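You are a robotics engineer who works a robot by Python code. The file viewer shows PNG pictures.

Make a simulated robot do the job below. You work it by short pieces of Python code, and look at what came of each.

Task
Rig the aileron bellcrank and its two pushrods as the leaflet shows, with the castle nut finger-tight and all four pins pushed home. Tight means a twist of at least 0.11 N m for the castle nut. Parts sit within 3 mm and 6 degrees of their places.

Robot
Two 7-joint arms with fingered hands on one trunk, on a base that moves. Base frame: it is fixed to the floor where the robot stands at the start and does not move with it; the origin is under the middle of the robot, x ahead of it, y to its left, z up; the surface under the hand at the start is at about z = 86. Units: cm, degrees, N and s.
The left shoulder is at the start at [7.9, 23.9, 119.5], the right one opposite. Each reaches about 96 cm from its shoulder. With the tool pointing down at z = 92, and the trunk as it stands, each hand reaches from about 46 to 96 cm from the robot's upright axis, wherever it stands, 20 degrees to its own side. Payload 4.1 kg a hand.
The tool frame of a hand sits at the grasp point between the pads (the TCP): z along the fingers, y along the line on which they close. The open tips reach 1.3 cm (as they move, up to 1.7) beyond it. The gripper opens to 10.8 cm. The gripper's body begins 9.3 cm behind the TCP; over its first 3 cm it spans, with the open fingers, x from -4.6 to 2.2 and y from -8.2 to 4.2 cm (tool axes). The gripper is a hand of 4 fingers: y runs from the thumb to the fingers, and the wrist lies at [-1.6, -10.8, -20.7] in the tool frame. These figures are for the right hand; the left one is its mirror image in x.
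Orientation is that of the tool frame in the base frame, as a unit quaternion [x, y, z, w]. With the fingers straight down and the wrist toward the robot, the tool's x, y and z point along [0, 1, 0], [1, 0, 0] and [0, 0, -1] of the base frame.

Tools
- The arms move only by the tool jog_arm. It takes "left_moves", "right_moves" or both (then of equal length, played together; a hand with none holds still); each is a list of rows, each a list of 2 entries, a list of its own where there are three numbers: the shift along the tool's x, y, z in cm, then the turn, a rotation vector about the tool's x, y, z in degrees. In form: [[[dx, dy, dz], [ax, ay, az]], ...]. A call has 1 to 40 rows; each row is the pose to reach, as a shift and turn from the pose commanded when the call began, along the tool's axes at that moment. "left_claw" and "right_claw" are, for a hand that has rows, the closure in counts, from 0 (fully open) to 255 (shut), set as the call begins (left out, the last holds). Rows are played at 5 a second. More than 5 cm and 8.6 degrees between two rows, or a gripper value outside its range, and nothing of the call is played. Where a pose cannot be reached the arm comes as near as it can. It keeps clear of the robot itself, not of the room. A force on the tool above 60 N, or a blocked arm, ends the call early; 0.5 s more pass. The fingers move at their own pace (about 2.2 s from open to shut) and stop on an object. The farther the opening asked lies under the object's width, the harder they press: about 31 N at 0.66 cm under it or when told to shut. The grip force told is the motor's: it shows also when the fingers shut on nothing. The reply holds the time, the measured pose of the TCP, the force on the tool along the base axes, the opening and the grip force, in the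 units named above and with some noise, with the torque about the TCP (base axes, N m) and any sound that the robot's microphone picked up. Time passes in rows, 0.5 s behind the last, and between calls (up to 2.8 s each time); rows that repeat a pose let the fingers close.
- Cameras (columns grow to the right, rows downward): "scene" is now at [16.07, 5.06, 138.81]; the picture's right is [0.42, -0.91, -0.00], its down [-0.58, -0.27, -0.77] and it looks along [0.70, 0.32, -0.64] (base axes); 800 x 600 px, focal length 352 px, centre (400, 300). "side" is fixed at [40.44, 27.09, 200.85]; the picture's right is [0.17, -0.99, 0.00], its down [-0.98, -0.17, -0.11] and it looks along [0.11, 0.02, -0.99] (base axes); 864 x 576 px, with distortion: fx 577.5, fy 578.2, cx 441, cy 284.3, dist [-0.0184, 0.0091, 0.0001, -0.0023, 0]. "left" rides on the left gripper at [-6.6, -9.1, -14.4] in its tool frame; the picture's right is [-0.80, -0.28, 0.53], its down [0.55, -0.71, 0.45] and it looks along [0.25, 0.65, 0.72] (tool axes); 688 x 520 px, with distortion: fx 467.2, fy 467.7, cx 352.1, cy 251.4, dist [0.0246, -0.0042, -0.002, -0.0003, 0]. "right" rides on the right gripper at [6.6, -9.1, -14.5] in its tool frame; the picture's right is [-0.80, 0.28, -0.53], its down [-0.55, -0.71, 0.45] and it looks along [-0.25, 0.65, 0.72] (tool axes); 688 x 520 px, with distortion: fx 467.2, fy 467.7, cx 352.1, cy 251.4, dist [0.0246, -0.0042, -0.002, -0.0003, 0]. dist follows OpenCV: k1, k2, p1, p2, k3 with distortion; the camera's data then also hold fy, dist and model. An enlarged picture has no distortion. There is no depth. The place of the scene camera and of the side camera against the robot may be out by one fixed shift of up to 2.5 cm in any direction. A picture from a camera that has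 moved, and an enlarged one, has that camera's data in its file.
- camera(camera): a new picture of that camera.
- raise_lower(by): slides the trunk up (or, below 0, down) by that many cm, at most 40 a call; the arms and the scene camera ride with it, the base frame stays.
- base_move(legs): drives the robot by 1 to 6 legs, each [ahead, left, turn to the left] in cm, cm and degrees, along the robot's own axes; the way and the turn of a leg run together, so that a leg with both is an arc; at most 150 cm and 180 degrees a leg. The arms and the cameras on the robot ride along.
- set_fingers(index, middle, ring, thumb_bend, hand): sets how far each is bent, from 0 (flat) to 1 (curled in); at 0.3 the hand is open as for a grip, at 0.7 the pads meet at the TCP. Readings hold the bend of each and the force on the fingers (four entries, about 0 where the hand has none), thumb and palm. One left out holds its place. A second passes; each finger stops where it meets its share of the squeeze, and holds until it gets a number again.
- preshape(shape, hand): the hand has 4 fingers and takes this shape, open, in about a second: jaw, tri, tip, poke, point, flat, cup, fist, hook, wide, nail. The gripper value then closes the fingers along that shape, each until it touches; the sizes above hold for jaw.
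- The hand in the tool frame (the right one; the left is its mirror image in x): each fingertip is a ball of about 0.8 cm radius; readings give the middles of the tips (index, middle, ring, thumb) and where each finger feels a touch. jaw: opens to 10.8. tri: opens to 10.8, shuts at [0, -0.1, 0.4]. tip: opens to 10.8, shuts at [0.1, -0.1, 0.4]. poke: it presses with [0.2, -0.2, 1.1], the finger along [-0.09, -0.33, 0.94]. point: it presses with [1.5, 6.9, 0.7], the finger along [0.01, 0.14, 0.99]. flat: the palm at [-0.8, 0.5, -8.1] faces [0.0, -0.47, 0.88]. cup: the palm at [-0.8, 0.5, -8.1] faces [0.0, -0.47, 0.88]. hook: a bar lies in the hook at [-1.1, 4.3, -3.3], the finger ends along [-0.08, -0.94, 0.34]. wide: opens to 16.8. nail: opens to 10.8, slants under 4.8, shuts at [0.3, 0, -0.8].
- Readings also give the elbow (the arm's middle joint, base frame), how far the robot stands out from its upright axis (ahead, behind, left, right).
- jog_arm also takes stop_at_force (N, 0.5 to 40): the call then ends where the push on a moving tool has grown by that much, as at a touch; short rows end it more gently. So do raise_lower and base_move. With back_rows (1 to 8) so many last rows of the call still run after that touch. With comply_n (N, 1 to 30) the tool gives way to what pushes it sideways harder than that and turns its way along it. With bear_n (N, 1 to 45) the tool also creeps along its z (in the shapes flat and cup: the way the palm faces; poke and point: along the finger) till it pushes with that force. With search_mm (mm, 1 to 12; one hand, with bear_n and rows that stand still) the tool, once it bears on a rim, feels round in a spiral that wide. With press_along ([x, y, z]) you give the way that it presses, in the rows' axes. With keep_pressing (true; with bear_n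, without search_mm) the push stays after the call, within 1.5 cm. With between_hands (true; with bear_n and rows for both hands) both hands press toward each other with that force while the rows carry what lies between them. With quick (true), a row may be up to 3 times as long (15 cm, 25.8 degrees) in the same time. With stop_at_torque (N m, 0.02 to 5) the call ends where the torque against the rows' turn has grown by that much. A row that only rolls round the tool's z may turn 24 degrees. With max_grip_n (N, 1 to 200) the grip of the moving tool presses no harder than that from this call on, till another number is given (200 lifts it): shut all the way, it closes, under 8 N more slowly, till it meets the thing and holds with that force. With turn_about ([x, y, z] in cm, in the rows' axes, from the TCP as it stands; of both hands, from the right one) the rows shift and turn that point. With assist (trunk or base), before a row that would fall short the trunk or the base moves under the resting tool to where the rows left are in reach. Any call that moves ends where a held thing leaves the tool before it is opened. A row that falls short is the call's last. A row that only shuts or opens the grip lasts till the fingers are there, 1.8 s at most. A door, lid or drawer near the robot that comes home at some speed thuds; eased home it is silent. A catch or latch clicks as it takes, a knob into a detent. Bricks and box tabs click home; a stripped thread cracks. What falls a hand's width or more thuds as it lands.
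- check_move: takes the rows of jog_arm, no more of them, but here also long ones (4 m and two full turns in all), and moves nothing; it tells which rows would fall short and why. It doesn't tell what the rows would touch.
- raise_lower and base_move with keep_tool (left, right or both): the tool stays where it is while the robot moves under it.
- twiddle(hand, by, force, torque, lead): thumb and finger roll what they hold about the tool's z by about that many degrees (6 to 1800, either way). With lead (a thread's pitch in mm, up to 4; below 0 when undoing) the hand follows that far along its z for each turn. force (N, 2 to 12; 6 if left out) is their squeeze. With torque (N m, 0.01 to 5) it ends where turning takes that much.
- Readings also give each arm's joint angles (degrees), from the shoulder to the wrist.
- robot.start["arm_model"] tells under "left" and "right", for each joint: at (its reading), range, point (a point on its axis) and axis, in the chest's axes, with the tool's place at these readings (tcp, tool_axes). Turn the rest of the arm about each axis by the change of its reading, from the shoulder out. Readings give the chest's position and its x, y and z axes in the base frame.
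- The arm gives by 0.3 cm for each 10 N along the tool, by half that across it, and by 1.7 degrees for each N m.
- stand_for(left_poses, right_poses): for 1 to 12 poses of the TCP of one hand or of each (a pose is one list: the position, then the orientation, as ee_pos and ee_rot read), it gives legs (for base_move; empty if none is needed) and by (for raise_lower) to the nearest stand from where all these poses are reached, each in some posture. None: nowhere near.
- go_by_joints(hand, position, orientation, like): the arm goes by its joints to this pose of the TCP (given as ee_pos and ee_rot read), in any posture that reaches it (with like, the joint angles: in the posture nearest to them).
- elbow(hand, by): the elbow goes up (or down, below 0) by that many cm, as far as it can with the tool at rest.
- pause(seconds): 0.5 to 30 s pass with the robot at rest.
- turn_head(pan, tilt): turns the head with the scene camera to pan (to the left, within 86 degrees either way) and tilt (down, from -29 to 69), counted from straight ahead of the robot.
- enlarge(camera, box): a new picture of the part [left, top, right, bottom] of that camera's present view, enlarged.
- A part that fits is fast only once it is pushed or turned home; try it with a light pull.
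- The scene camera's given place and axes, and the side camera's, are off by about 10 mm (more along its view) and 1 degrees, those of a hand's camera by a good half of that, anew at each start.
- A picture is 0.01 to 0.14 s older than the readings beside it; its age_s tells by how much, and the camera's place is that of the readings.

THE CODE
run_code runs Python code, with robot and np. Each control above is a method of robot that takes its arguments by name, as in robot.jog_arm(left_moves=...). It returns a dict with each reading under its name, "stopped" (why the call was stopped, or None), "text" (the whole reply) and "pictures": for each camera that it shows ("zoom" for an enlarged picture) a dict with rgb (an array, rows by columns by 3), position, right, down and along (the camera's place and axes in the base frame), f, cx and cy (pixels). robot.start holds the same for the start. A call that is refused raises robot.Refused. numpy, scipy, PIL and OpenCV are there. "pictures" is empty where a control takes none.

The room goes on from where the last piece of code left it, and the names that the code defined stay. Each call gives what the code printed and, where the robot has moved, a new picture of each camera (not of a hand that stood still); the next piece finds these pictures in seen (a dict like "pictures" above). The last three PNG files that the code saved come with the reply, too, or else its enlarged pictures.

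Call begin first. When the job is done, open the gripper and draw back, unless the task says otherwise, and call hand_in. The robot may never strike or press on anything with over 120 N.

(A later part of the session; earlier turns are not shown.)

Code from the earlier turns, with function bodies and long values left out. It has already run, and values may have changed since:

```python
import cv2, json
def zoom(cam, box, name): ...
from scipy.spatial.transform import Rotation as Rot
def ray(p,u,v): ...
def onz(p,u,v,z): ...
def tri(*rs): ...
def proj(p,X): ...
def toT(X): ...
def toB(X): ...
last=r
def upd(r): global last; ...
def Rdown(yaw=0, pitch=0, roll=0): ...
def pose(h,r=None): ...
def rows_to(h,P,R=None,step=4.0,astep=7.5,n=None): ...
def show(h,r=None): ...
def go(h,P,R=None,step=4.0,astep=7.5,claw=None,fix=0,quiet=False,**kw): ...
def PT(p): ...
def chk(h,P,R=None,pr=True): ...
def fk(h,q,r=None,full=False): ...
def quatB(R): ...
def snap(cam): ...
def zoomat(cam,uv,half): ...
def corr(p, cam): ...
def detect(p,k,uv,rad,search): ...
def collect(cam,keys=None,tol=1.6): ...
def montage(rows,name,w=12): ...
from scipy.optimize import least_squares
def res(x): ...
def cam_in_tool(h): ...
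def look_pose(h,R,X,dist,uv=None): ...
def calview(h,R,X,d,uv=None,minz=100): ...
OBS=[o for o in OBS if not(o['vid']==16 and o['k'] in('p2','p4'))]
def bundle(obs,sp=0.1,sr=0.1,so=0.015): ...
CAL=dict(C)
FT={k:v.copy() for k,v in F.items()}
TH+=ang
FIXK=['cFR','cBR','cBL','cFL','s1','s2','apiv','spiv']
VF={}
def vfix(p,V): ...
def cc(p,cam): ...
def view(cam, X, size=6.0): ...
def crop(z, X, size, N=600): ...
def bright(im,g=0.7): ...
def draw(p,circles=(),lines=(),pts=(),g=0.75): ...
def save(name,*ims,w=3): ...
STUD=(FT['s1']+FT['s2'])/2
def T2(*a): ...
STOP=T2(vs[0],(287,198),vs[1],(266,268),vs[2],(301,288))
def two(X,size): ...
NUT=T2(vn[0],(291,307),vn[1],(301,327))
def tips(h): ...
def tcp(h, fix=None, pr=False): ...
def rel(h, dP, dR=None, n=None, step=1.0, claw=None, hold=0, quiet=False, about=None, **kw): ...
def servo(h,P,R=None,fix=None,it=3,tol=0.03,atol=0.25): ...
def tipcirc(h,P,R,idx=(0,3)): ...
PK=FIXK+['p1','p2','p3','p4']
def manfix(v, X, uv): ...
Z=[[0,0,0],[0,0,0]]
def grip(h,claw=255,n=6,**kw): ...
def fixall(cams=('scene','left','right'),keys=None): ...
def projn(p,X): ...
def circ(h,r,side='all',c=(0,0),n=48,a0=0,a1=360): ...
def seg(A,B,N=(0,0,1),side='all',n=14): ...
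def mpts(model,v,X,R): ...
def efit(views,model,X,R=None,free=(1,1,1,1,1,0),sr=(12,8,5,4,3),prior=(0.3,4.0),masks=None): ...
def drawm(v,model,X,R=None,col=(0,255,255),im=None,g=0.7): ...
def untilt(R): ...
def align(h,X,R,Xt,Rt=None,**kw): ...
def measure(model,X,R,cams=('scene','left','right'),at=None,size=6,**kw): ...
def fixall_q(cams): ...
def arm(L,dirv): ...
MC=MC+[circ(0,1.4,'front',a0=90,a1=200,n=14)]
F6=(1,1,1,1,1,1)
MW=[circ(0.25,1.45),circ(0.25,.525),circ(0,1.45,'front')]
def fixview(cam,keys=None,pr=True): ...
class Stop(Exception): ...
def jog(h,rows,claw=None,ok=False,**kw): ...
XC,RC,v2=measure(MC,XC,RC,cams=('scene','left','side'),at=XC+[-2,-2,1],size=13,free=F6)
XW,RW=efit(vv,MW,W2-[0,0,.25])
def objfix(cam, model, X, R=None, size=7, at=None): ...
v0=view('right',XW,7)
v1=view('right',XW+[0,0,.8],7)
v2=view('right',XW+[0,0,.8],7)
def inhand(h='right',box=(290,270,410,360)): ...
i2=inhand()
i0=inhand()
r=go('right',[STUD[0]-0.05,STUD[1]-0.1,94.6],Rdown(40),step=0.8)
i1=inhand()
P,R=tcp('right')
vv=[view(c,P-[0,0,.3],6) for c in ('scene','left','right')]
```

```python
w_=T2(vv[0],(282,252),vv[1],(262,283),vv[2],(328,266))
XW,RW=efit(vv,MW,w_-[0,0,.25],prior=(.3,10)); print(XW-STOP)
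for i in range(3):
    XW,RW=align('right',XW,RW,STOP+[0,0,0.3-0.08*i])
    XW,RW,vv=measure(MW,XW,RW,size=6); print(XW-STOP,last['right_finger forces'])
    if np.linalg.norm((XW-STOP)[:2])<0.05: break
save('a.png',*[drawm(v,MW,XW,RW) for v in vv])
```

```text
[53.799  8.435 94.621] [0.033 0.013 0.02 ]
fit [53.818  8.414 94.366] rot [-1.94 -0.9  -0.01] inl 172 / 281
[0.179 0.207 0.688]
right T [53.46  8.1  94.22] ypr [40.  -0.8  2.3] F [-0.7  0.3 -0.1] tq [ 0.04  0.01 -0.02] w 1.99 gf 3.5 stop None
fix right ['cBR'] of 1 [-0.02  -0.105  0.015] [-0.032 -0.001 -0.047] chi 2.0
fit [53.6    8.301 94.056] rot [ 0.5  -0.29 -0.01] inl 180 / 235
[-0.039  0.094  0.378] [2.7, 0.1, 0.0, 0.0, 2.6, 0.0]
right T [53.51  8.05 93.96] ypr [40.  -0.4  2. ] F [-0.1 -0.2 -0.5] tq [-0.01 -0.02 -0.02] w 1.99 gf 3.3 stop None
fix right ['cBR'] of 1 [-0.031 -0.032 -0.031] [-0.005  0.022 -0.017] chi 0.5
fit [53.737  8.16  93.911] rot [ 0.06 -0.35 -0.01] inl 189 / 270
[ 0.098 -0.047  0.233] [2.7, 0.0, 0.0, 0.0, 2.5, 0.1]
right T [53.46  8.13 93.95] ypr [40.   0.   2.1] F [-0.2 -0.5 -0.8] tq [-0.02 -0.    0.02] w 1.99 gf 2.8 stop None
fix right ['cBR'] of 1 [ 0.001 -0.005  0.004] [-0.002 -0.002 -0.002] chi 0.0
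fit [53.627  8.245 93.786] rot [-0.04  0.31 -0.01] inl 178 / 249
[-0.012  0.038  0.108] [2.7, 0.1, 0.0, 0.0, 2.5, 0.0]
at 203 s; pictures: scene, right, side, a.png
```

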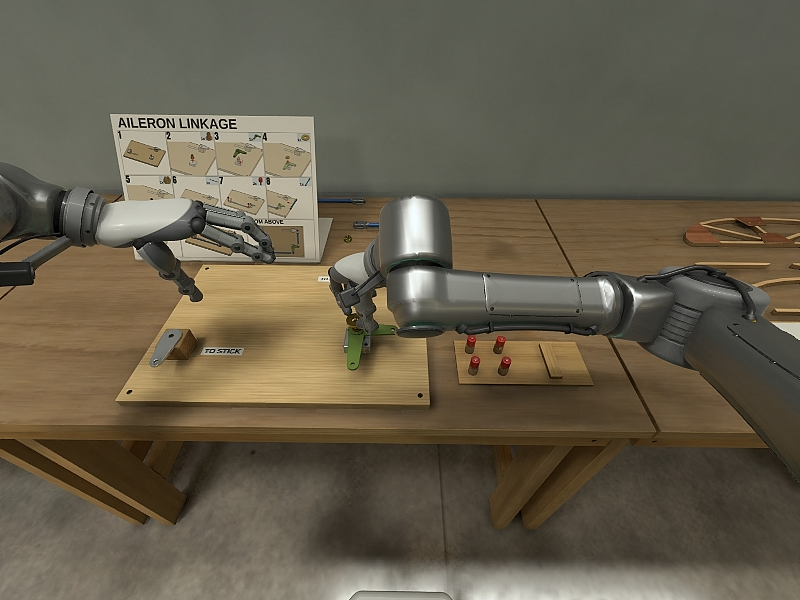

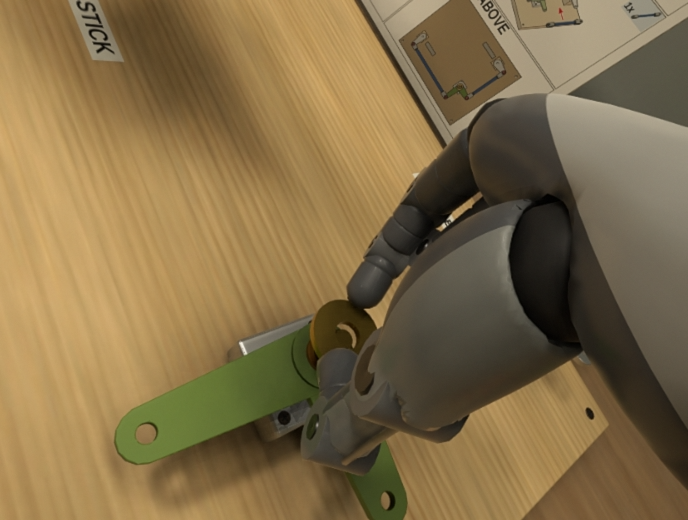

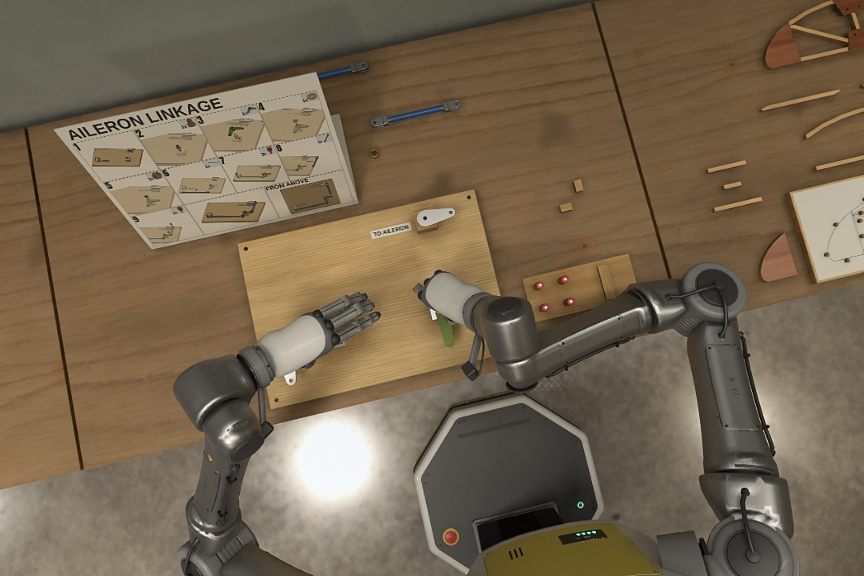

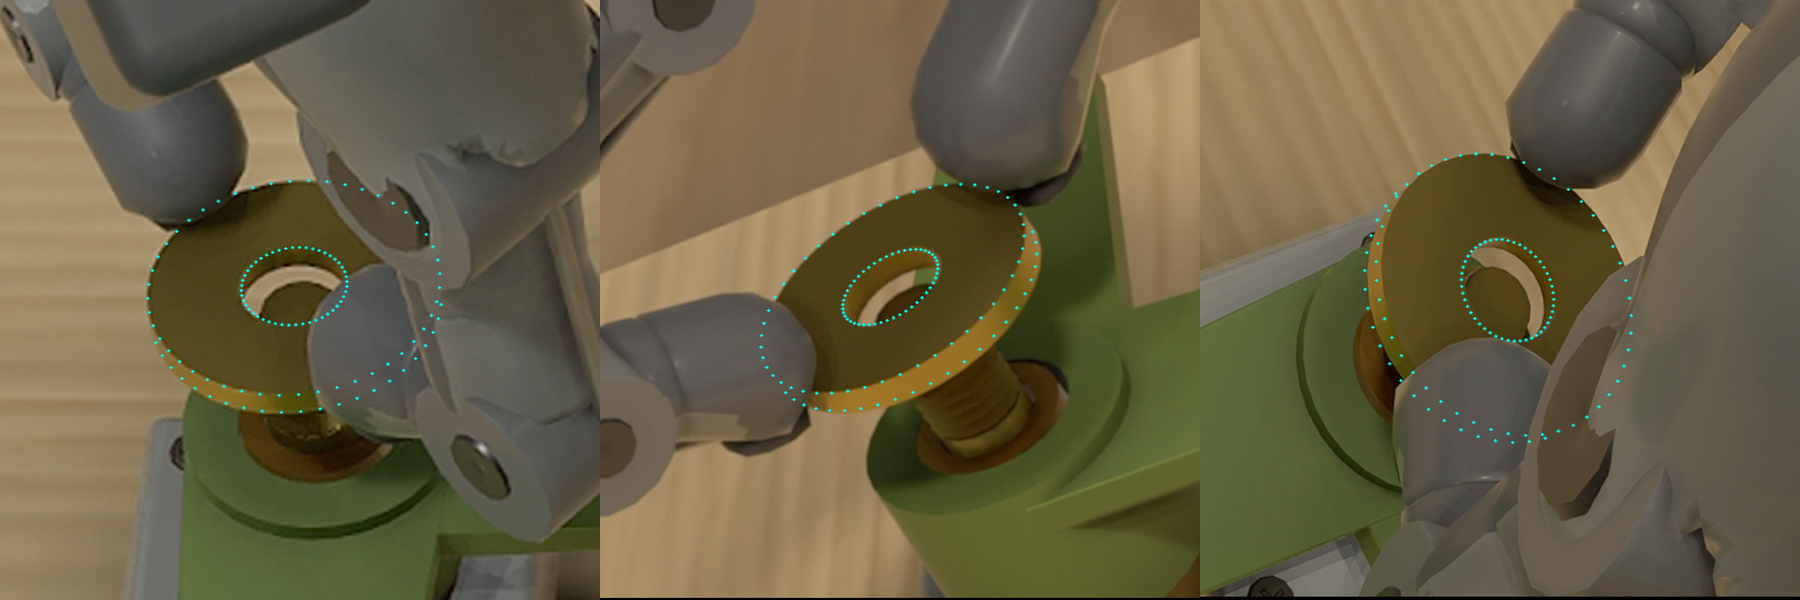

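```python
r=rel('right',[0,-0.02,-0.6],step=0.08,stop_at_force=2.5,hold=1)
XW,RW,vv=measure(MW,XW+[0,0,-0.6],RW,size=6,prior=(.3,10)); print(XW-STOP,last['right_finger forces'])
save('a.png',*[drawm(v,MW,XW,RW) for v in vv])
if not r['stopped'] and XW[2]<93.35:
    r=rel('right',np.r_[(STOP-XW)[:2]*0.7,92.2-XW[2]],step=0.08,stop_at_force=2.5,hold=1)
    XW,RW,vv=measure(MW,np.r_[STOP[:2],92.2],RW,size=6,prior=(.3,10)); print(XW-STOP,last['right_finger forces'])
    save('b.png',*[drawm(v,MW,XW,RW) for v in vv])
```

```text
right T [53.51  7.98 93.4 ] ypr [40.   0.1  2.2] F [-0.2 -0.  -0.5] tq [-0.01  0.    0.01] w 1.99 gf 3.0 stop None
fix right ['cBR'] of 1 [-0.019  0.052 -0.052] [0.021 0.027 0.02 ] chi 1.0
fit [53.64   8.173 93.227] rot [ 0.43  2.08 -0.01] inl 171 / 230
[ 0.001 -0.034 -0.452] [2.9, 0.0, 0.0, 0.1, 2.7, 0.1]
right T [53.47  8.23 92.5 ] ypr [40.   0.1  2.2] F [ 0.6 -2.   0.3] tq [ 0.02 -0.01  0.01] w 1.98 gf 3.1 stop None
fix right ['cBR'] of 1 [-0.019 -0.04  -0.012] [-0.009  0.01  -0.019] chi 0.4
fit [53.621  8.241 92.281] rot [-3.94 -2.1  -0.03] inl 175 / 238
[-0.018  0.034 -1.397] [2.6, 0.0, 0.0, 0.0, 2.6, 0.0]
at 208 s; pictures: scene, right, side, a.png, b.png
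```

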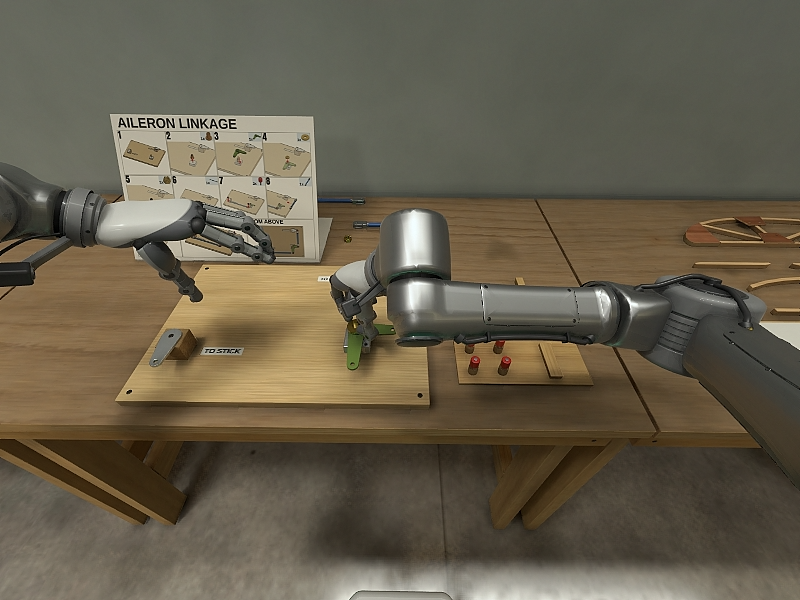

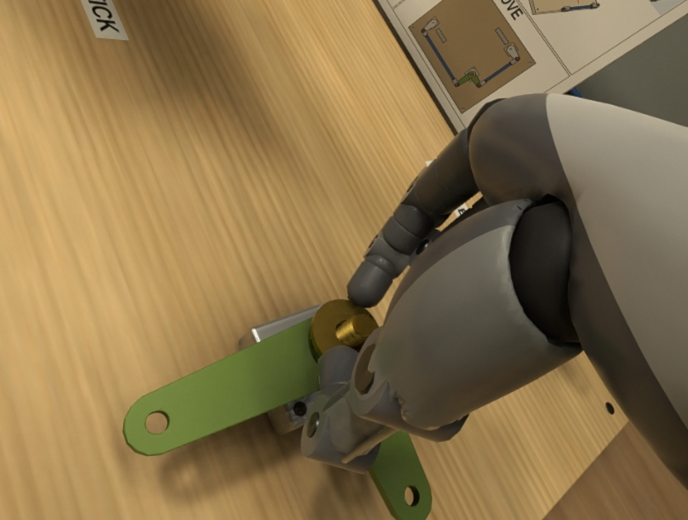

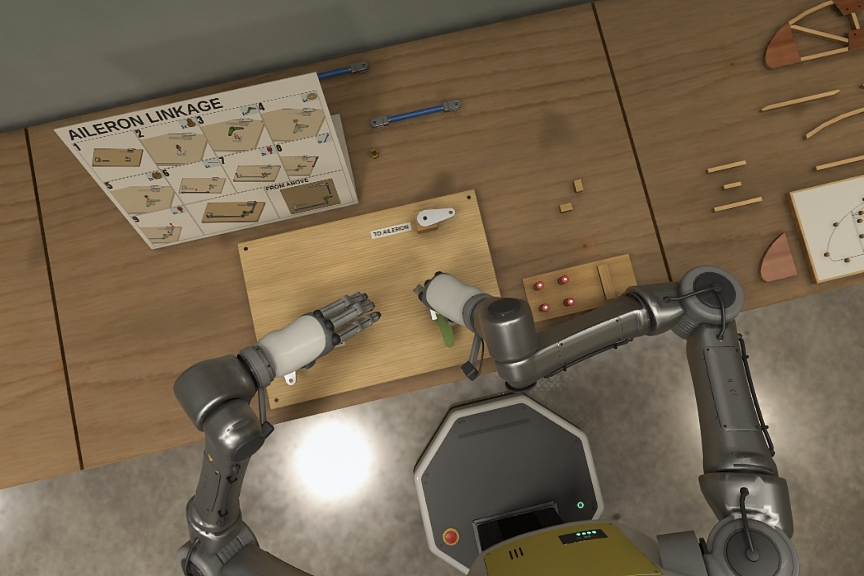

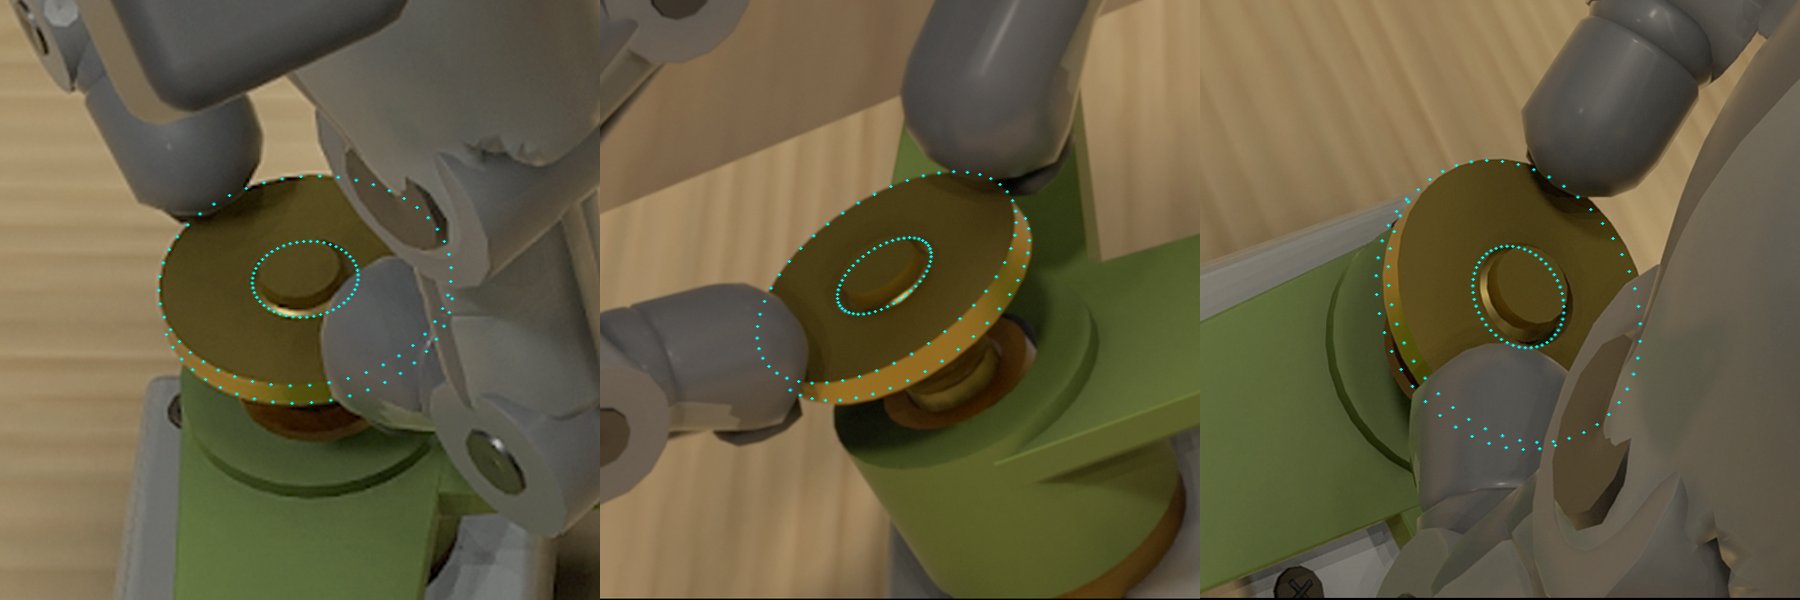

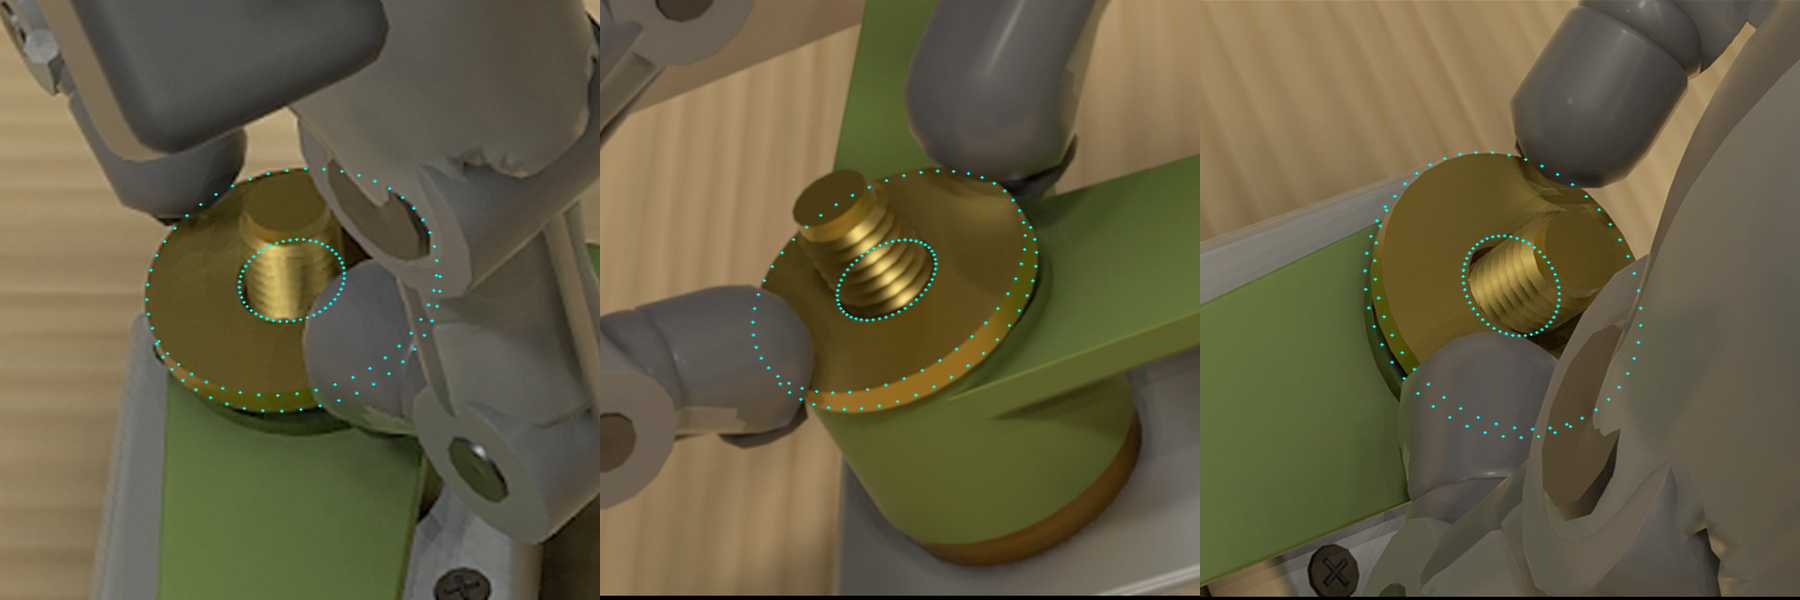

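```python
r=rel('right',[0.02,-0.07,-0.15],step=0.06,stop_at_force=3,hold=1)
r=jog('right',[Z]*3,160); show('right')
r=rel('right',[0,0,7],step=1,stop_at_force=4)
go('right',[58,-15,104],Rdown(60))
XW,RW,vv=measure(MW,np.r_[STOP[:2],92.07],np.eye(3),cams=('scene','left','side'),size=6,prior=(.3,10)); print(XW-STOP)
XC,RC,v2=measure(MC[3:],XC,RC,cams=('scene','left','side'),at=XC+[-2,-2,1],size=13,free=F6); print(XC-STUD)
save('a.png',*[drawm(v,MW,XW,RW) for v in vv])
for yaw in (0,30,60,90):
    for nm,P in (('nut',[NUT[0],NUT[1],86.2]),):
        print(yaw,nm,chk('right',P,Rdown(yaw),False)['text'][:330].replace('\n',' '))
```

```text
right T [53.31  8.1  92.18] ypr [40.  -0.1  2.3] F [0.8 0.3 1.7] tq [ 0.02 -0.03 -0.01] w 1.99 gf 3.0 stop None
right T [53.39  8.02 92.22] ypr [40.   0.1  2.2] F [0.  0.1 0.5] tq [0.04 0.02 0.01] w 3.96 gf 0.0 stop None
right T [53.31  8.28 99.16] ypr [40.  -0.1  2.3] F [-0.2 -0.1  1.2] tq [-0.02 -0.    0.03] w 3.96 gf 0.0 stop None
right T [ 58.39 -15.28 104.08] ypr [60.   0.   0.1] F [ 0.8 -0.1 -0.8] tq [ 0.02  0.   -0.01] w 3.94 gf 0.0 stop None
fit [53.598  8.254 92.095] rot [ 0.32  0.04 -0.  ] inl 261 / 320
[-0.041  0.047 -1.583]
fit [53.656  8.184 90.051] rot [ 0.34 -0.97  0.2 ] inl 493 / 537
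[ 0.024 -0.028  0.441]
0 nut right hand would fall short: row 6 (row 6: the arm is stretched; short by 4.4 cm and 6.0 degrees; no clear posture reaches the last pose from here; it does with the base 10.0 cm ahead and 0.0 to the left and the trunk moved by -15.0; with assist the robot looks for a place from which the rows are in reach) right fingertips at th
30 nut right hand would fall short: row 6 (row 6: the arm is stretched; short by 4.7 cm and 3.0 degrees; no clear posture reaches the last pose from here; it does with the base 10.0 cm ahead and 0.0 to the left and the trunk moved by -15.0; with assist the robot looks for a place from which the rows are in reach) right fingertips at th
60 nut right hand would fall short: row 5, 6 (row 5: the arm is stretched; short by 0.5 cm and 0.0 degrees; no clear posture reaches the last pose from here; it does with the base 20.0 cm ahead and 0.0 to the left; with assist the robot looks for a place from which the rows are in reach) right fingertips at the last pose, as now bent (
90 nut right hand would fall short: row 5, 6 (row 5: the arm is stretched; short by 5.0 cm and 4.0 degrees; no clear posture reaches the last pose from here; it does with the base 20.0 cm ahead and 0.0 to the left; with assist the robot looks for a place from which the rows are in reach) right fingertips at the last pose, as now bent (
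at 216 s; pictures: scene, right, side, a.png
```

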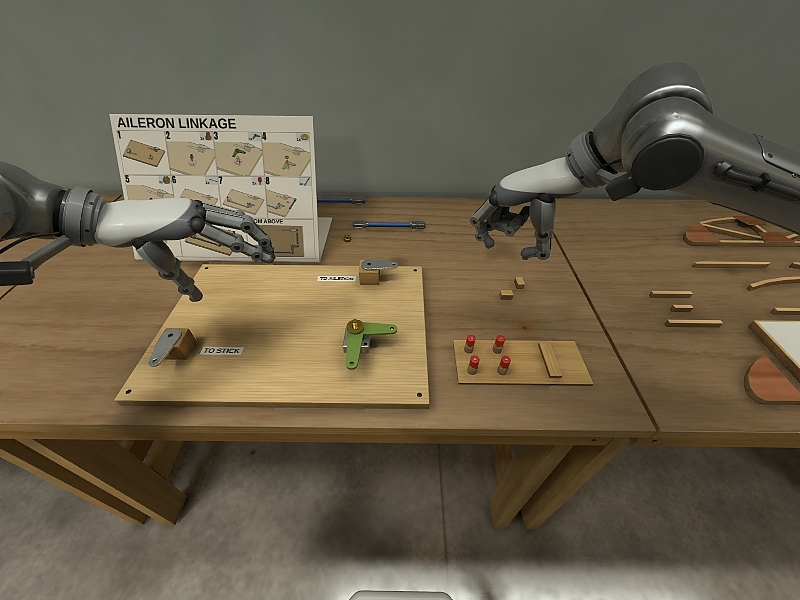

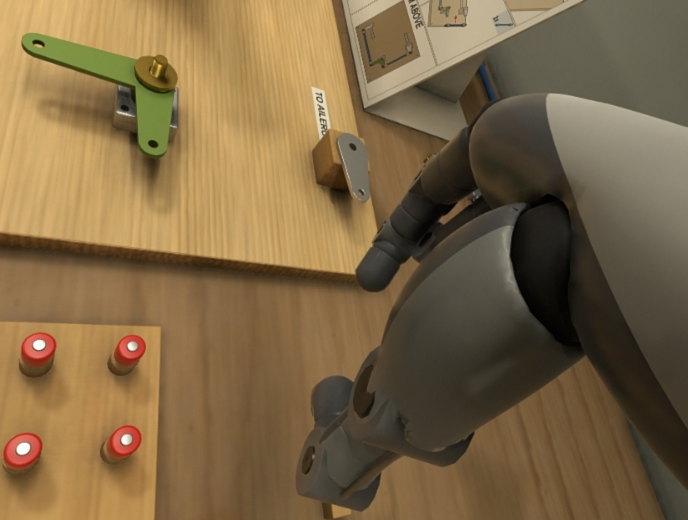

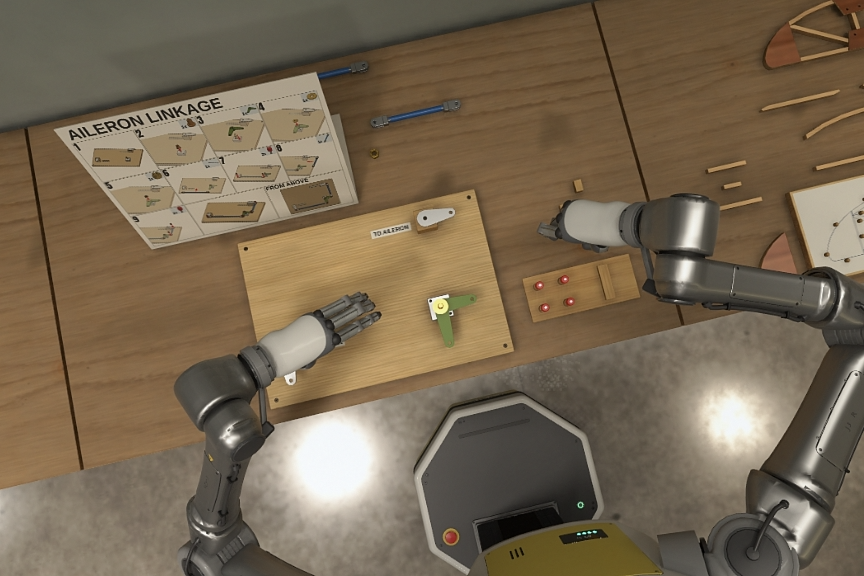

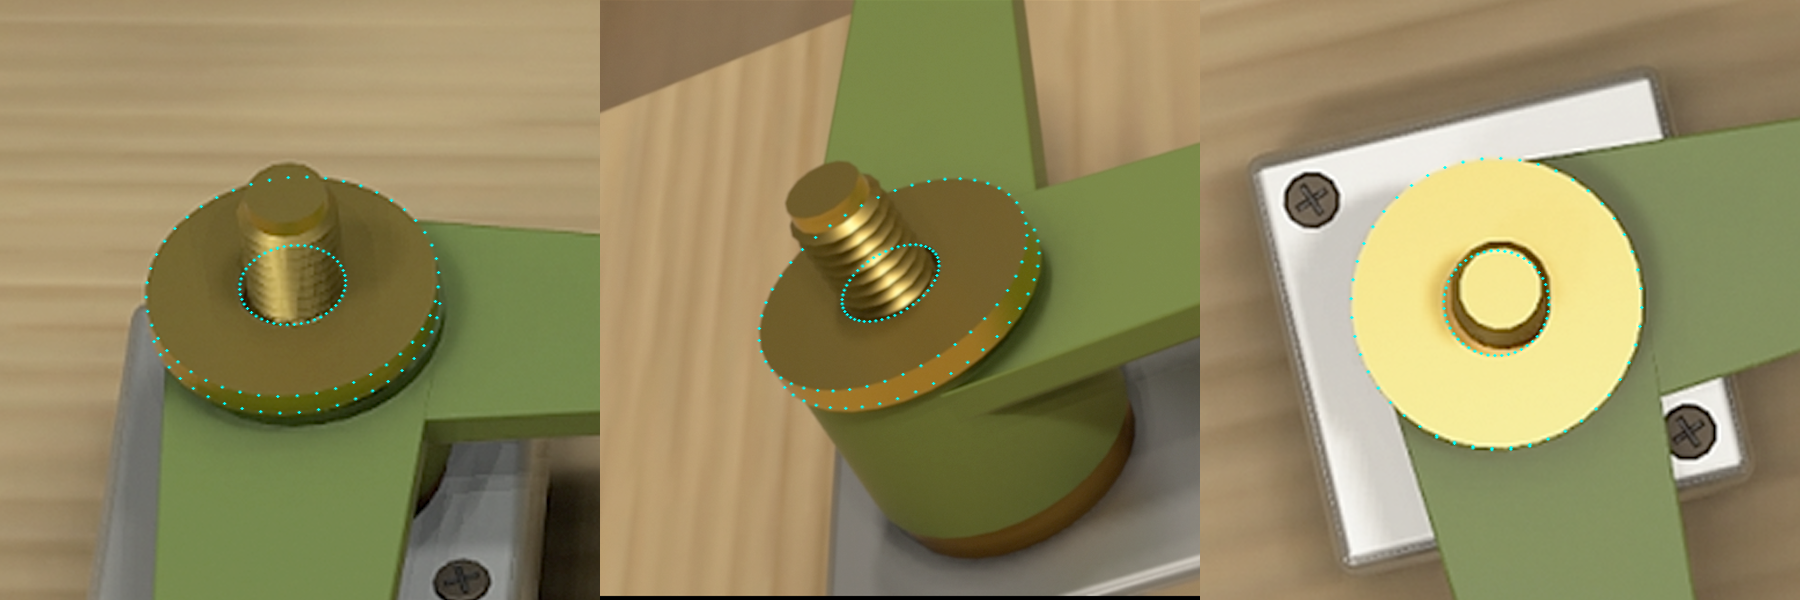

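```python
go('left',[50,26,108],Rdown(-70,-15))
def base_T():
    x,y,hd=last['robot x, y, heading']; return toT([x,y,0])[:2], hd-np.degrees(TH)
print(base_T())
r=upd(robot.base_move(legs=[[0,25,0.4]])); print(r['stopped'],base_T(),r['stands out'])
show('left');show('right')
r=upd(robot.turn_head(pan=-15,tilt=42))
fixview('scene'); fixview('left'); fixview('right',PK)
for yaw in (15,):
    for nm,P in (('nut',[NUT[0],NUT[1],86.0]),('stud',[53.6,8.2,92.4])):
        print(yaw,nm,chk('right',P,Rdown(yaw),False)['text'][:330].replace('\n',' '))
```

```text
left T [ 50.03  25.9  107.98] ypr [-69.8 -14.9  -0. ] F [0.1 0.2 1. ] tq [ 0.01 -0.04 -0.01] w 10.75 gf 0.0 stop None
(array([-0.186,  0.124]), np.float64(-0.389631422623939))
None (array([ 0.112, 24.92 ]), np.float64(0.41036857737605814)) [64.3, 28.9, 65.0, 59.7]
left T [ 49.69  51.71 107.95] ypr [-69.1 -14.7  -0.2] F [-0.  -1.1 -0.3] tq [ 0.03  0.03 -0.02] w 10.75 gf 0.1 stop None
right T [ 58.48  10.7  104.05] ypr [60.4  0.1 -0. ] F [-0.4  0.4 -0.1] tq [0.01 0.01 0.05] w 3.94 gf 0.1 stop None
fix scene ['cBL', 'cFL', 'spiv'] of 3 [-0.351 -0.159  0.054] [-0.091 -0.002  0.039] chi 24.0
fix left ['cFR', 'cFL', 's1', 's2', 'spiv'] of 5 [-0.123 -0.036 -0.052] [-0.065 -0.024  0.042] chi 10.7
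fix right ['cBL', 's2', 'spiv'] of 3 [-0.017 -0.066  0.031] [ 0.005 -0.041  0.048] chi 1.5
15 nut every row is in reach right fingertips at the last pose, as now bent (base frame): [[76.3, 49.4, 86.7], [74.4, 46.7, 91.1], [75.2, 45.1, 92.0], [72.0, 45.9, 86.9]]
15 stud every row is in reach right fingertips at the last pose, as now bent (base frame): [[48.0, 30.7, 93.1], [46.1, 28.0, 97.5], [46.9, 26.3, 98.4], [43.7, 27.1, 93.3]]
at 221 s; pictures: scene, right, left, side, 1437_zoom.png, 1438_zoom.png, 1439_zoom.png
```

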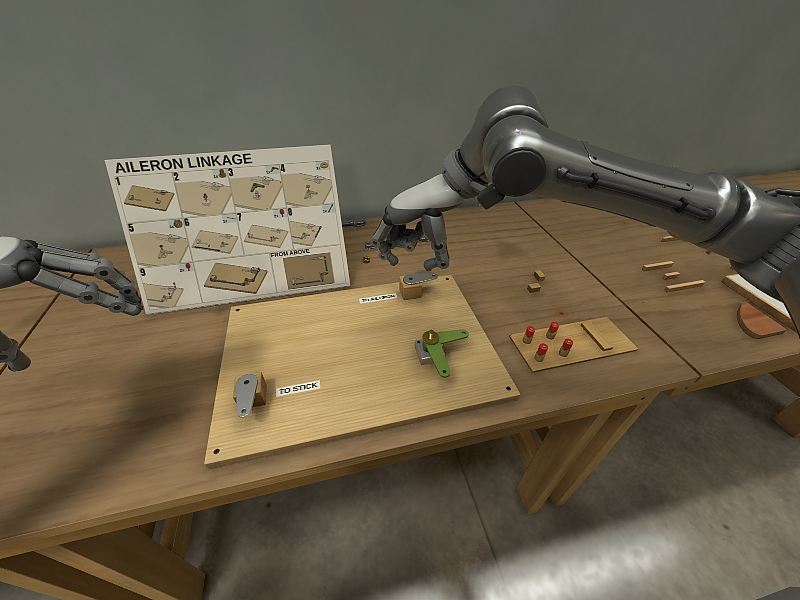

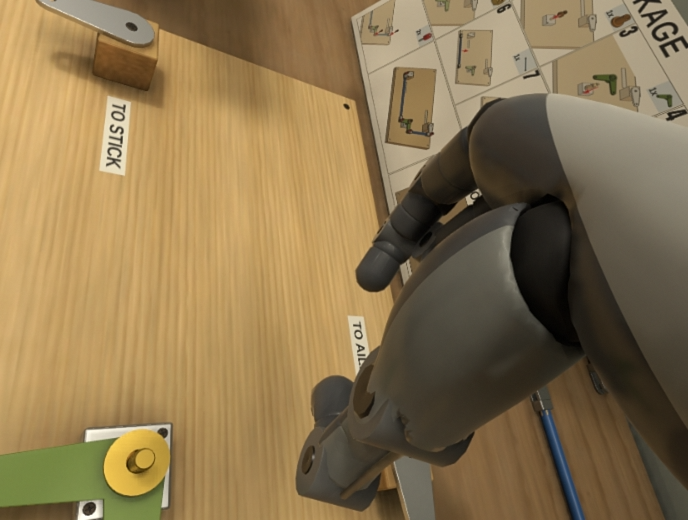

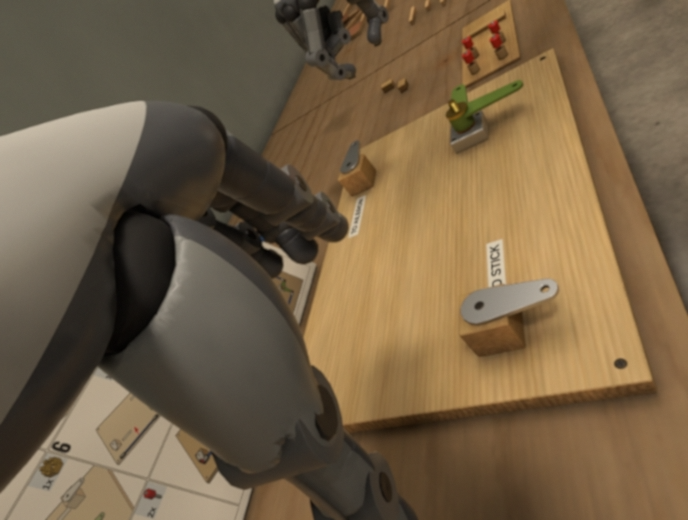

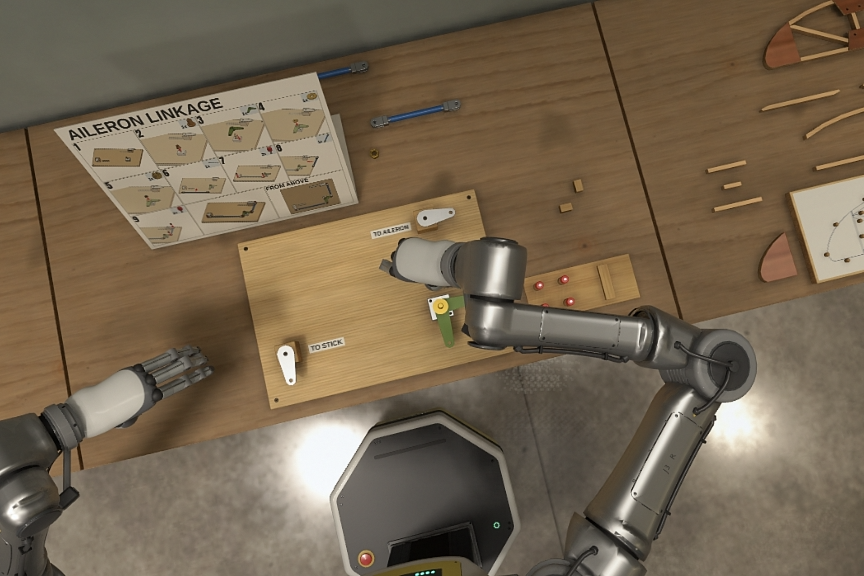

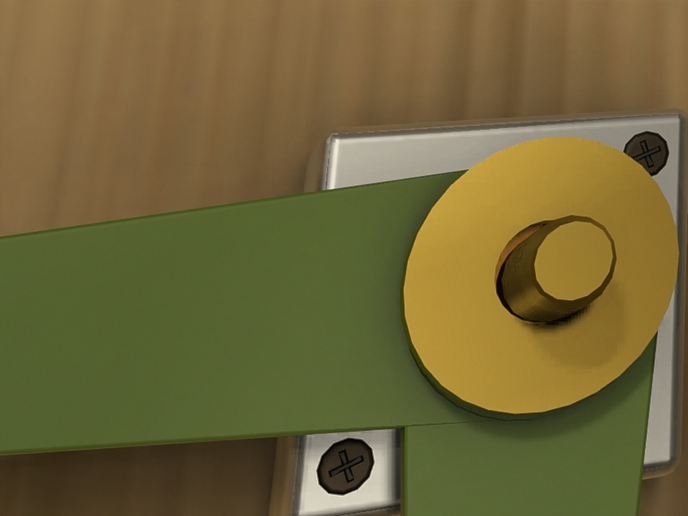

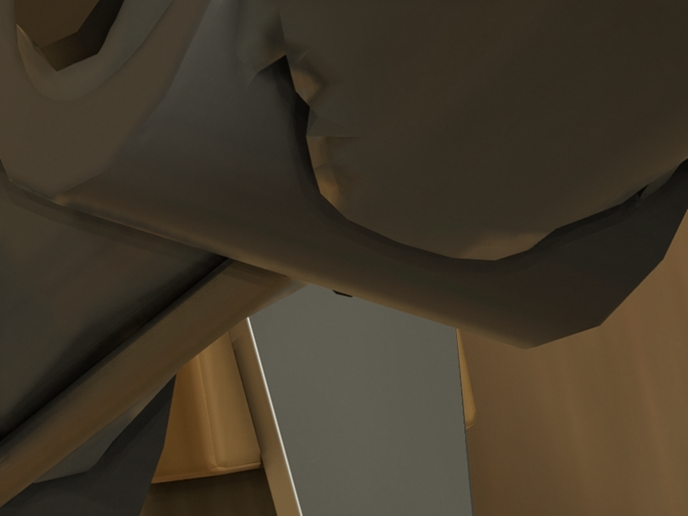

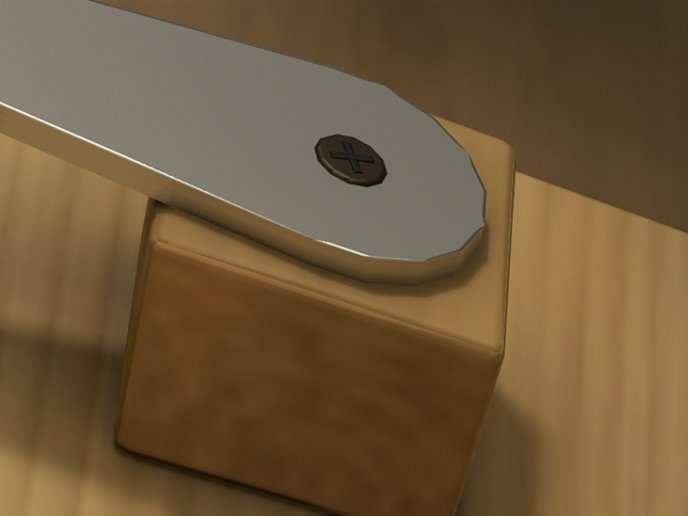

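```python
def recal_scene(keys=None,tol=1.2):
    n=len(OBS); collect('scene',keys or FIXK,tol=tol); ob=OBS[n:]; del OBS[n:]
    c0=CAL['scene'].copy()
    def res(x):
        CAL['scene']=x; out=[]
        for o in ob:
            p=corr(o['p'],'scene'); d=FT[o['k']]-p['position']; z=d@p['along']
            out+=[((o['uv'][0]-p['cx'])/p['f']*z-d@p['right'])/.012,((o['uv'][1]-p['cy'])/p['f']*z-d@p['down'])/.012]
        return np.r_[out,(x-c0)[:3]/0.5,(x-c0)[3:]/np.radians(0.1)]
    s=least_squares(res,c0,loss='soft_l1',f_scale=2); CAL['scene']=s.x; VF.pop('scene',None)
    print('recal',[o['k'] for o in ob],(s.x-c0)[:3].round(2),np.degrees(s.x-c0)[3:].round(2),np.abs(s.fun[:2*len(ob)]).max()*.012)
go('right',[72,-12,106],Rdown(30))
recal_scene()
fixview('right',PK)
sc=cc(snap('scene'),'scene'); sd=cc(snap('side'),'side'); rt=cc(snap('right'),'right')
for nm,a,b in (('TR',(330,145),(316,72.5)),('TL',(105,160),(54,128)),('BR',(350,287),(358,203)),('BL',(146,314),(152,249))):
    print(nm,end=' '); T2(sc,a,sd,b)
print('foot',onz(sd,341,114,86.2))
for uv in [(10,133),(400,45),(590,3)]: print('back',onz(sd,*uv,86.05))
for uv in [(10,487),(400,384),(660,335)]: print('edge',onz(sd,*uv,86.05))
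save('a.png',view('right',[104,12,88],30),view('side',[104,12,88],30),view('scene',[104,12,88],30))
```

```text
right T [ 71.9  -11.92 106.09] ypr [29.8  0.1 -0.1] F [-0.3 -0.2 -0.6] tq [-0.01  0.    0.  ] w 3.94 gf 0.2 stop None
recal ['cFR', 'cBL', 'cFL', 'spiv'] [ 0.33  0.21 -0.26] [ 0.05  0.   -0.01] 0.01236598706965353
fix right ['cBR', 'apiv'] of 2 [-0.042 -0.     0.077] [0.011 0.004 0.011] chi 1.3
TR [ 92.873  19.204 112.419] [0.008 0.008]
TL [ 93.451  61.136 112.382] [0.016 0.016]
BR [78.003 19.387 86.033] [0.091 0.091]
BL [78.178 61.204 86.551] [0.012 0.012]
foot [96.9   18.853 86.2  ]
back [108.612  85.443  86.05 ]
back [108.738   3.796  86.05 ]
back [108.824 -37.196  86.05 ]
edge [39.171 96.171 86.05 ]
edge [41.093 19.243 86.05 ]
edge [ 38.534 -32.749  86.05 ]
at 224 s; pictures: scene, right, side, a.png
```

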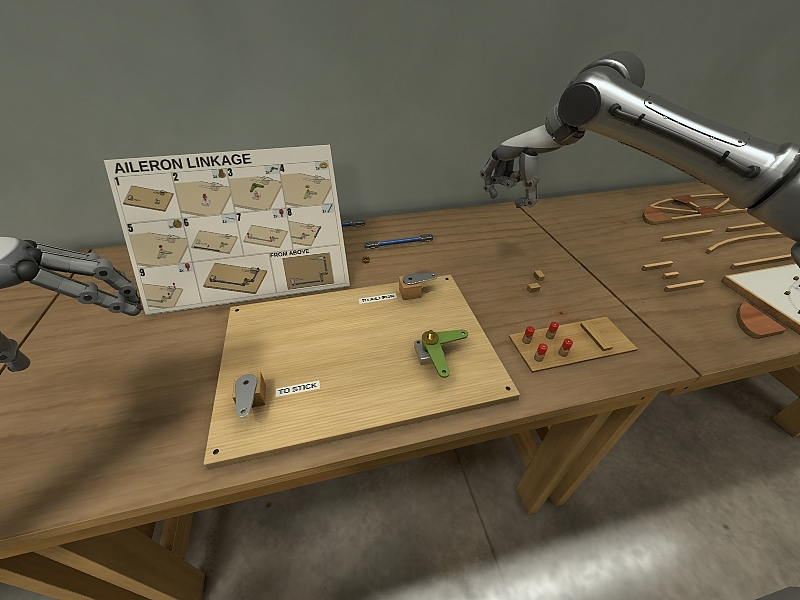

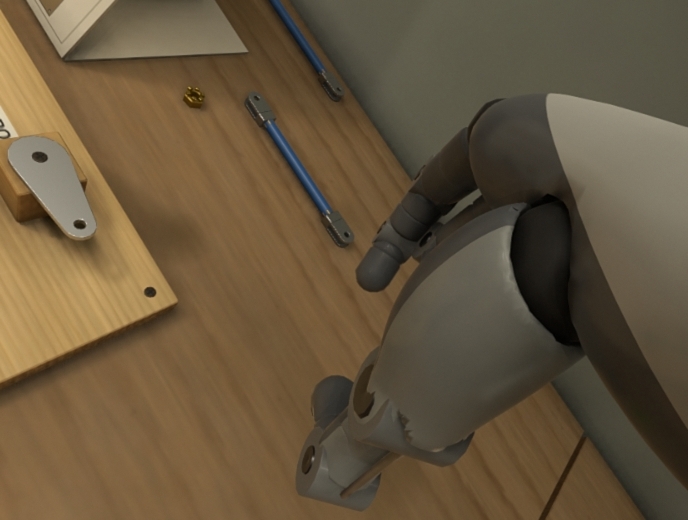

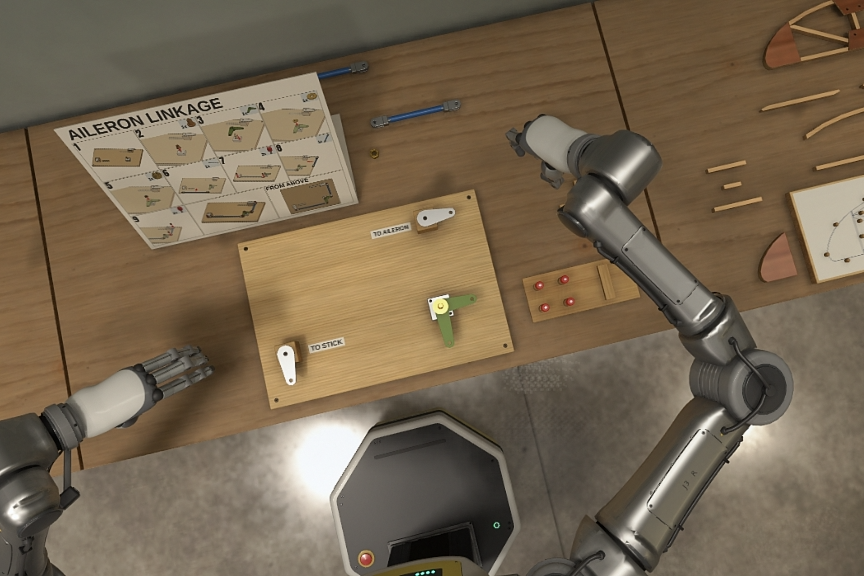

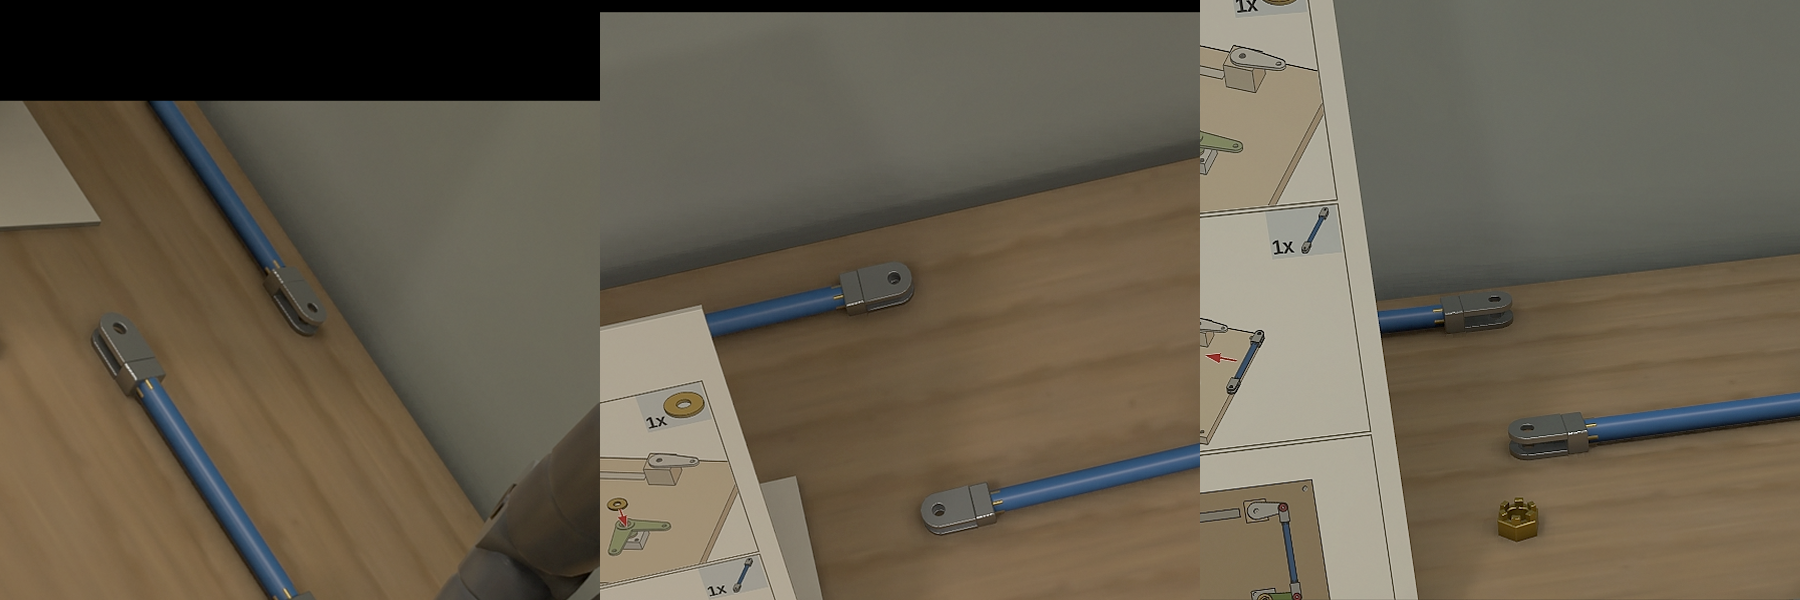

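```python
def nutmodel(rv=0.97,hh=0.8,ht=1.08):
    M=[]
    for k in range(6):
        a,b=np.radians(60*k),np.radians(60*k+60); A=rv*np.array([np.cos(a),np.sin(a),0]); B=rv*np.array([np.cos(b),np.sin(b),0]); N=(A+B)/np.linalg.norm(A+B)
        M+=[seg(A,B,N,'front',n=8),seg(A+[0,0,hh],B+[0,0,hh],N,-0.3,n=8),seg(A,A+[0,0,hh],A/rv,-0.1,n=6)]
        e=A/rv; t=np.array([-e[1],e[0],0]); z=np.array([0,0,ht])
        c=[e*.55+t*.17+z,e*.81+t*.17+z,e*.81-t*.17+z,e*.55-t*.17+z]
        M+=[seg(c[i],c[(i+1)%4],n=2) for i in range(4)]
    return M
MN=nutmodel()
vn=[view(c,NUT-[0,0,.5],4) for c in ('scene','side','right')]
XN,RN=efit(vn,MN,np.r_[NUT[:2],86.03],Rot.from_euler('z',-15,degrees=True).as_matrix(),free=(1,1,1,0,0,1))
save('a.png',*[drawm(v,MN,XN,RN) for v in vn])
Rn=Rdown(15)
go('right',[82,6,98],Rn,claw=190,step=3)
go('right',[XN[0],XN[1]-0.5,92],Rn,step=1.5,stop_at_force=4)
go('right',[XN[0],XN[1],89],Rn,step=1,stop_at_force=4)
v,Xr=objfix('right',MN,XN,RN,size=5)
P,R=tcp('right'); print(P,Xr-XN,tips('right')[[0,3]])
save('b.png',drawm(v,MN,Xr,RN),draw(view('right',P,10),tipcirc('right',P,R)))
```

```text
fit [87.086 14.026 86.018] rot [  0.     0.   -14.85] inl 275 / 351
right T [82.03  6.05 97.67] ypr [15.6  0.2  0.2] F [ 0.6  0.4 -0.2] tq [-0.04  0.02  0.05] w 2.76 gf 0.1 stop None
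right T [87.21 13.46 92.23] ypr [15.1 -0.  -0.1] F [0.4 0.4 0.2] tq [ 0.01  0.02 -0.03] w 2.76 gf 0.1 stop None
right T [86.95 14.22 89.09] ypr [14.7  0.1 -0.1] F [ 0.2 -0.3 -0.8] tq [0.   0.01 0.  ] w 2.76 gf 0.1 stop None
fix right [] of 0 [0. 0. 0.] [0. 0. 0.] chi 0.0
fit [87.256 13.824 86.018] rot [  0.     0.   -14.85] inl 61 / 83
[86.855 14.252 89.151] [ 0.17  -0.202  0.   ] [[ 0.11  2.08 -0.71]
 [-0.03 -2.21 -0.94]]
at 234 s; pictures: scene, right, side, a.png, b.png
```

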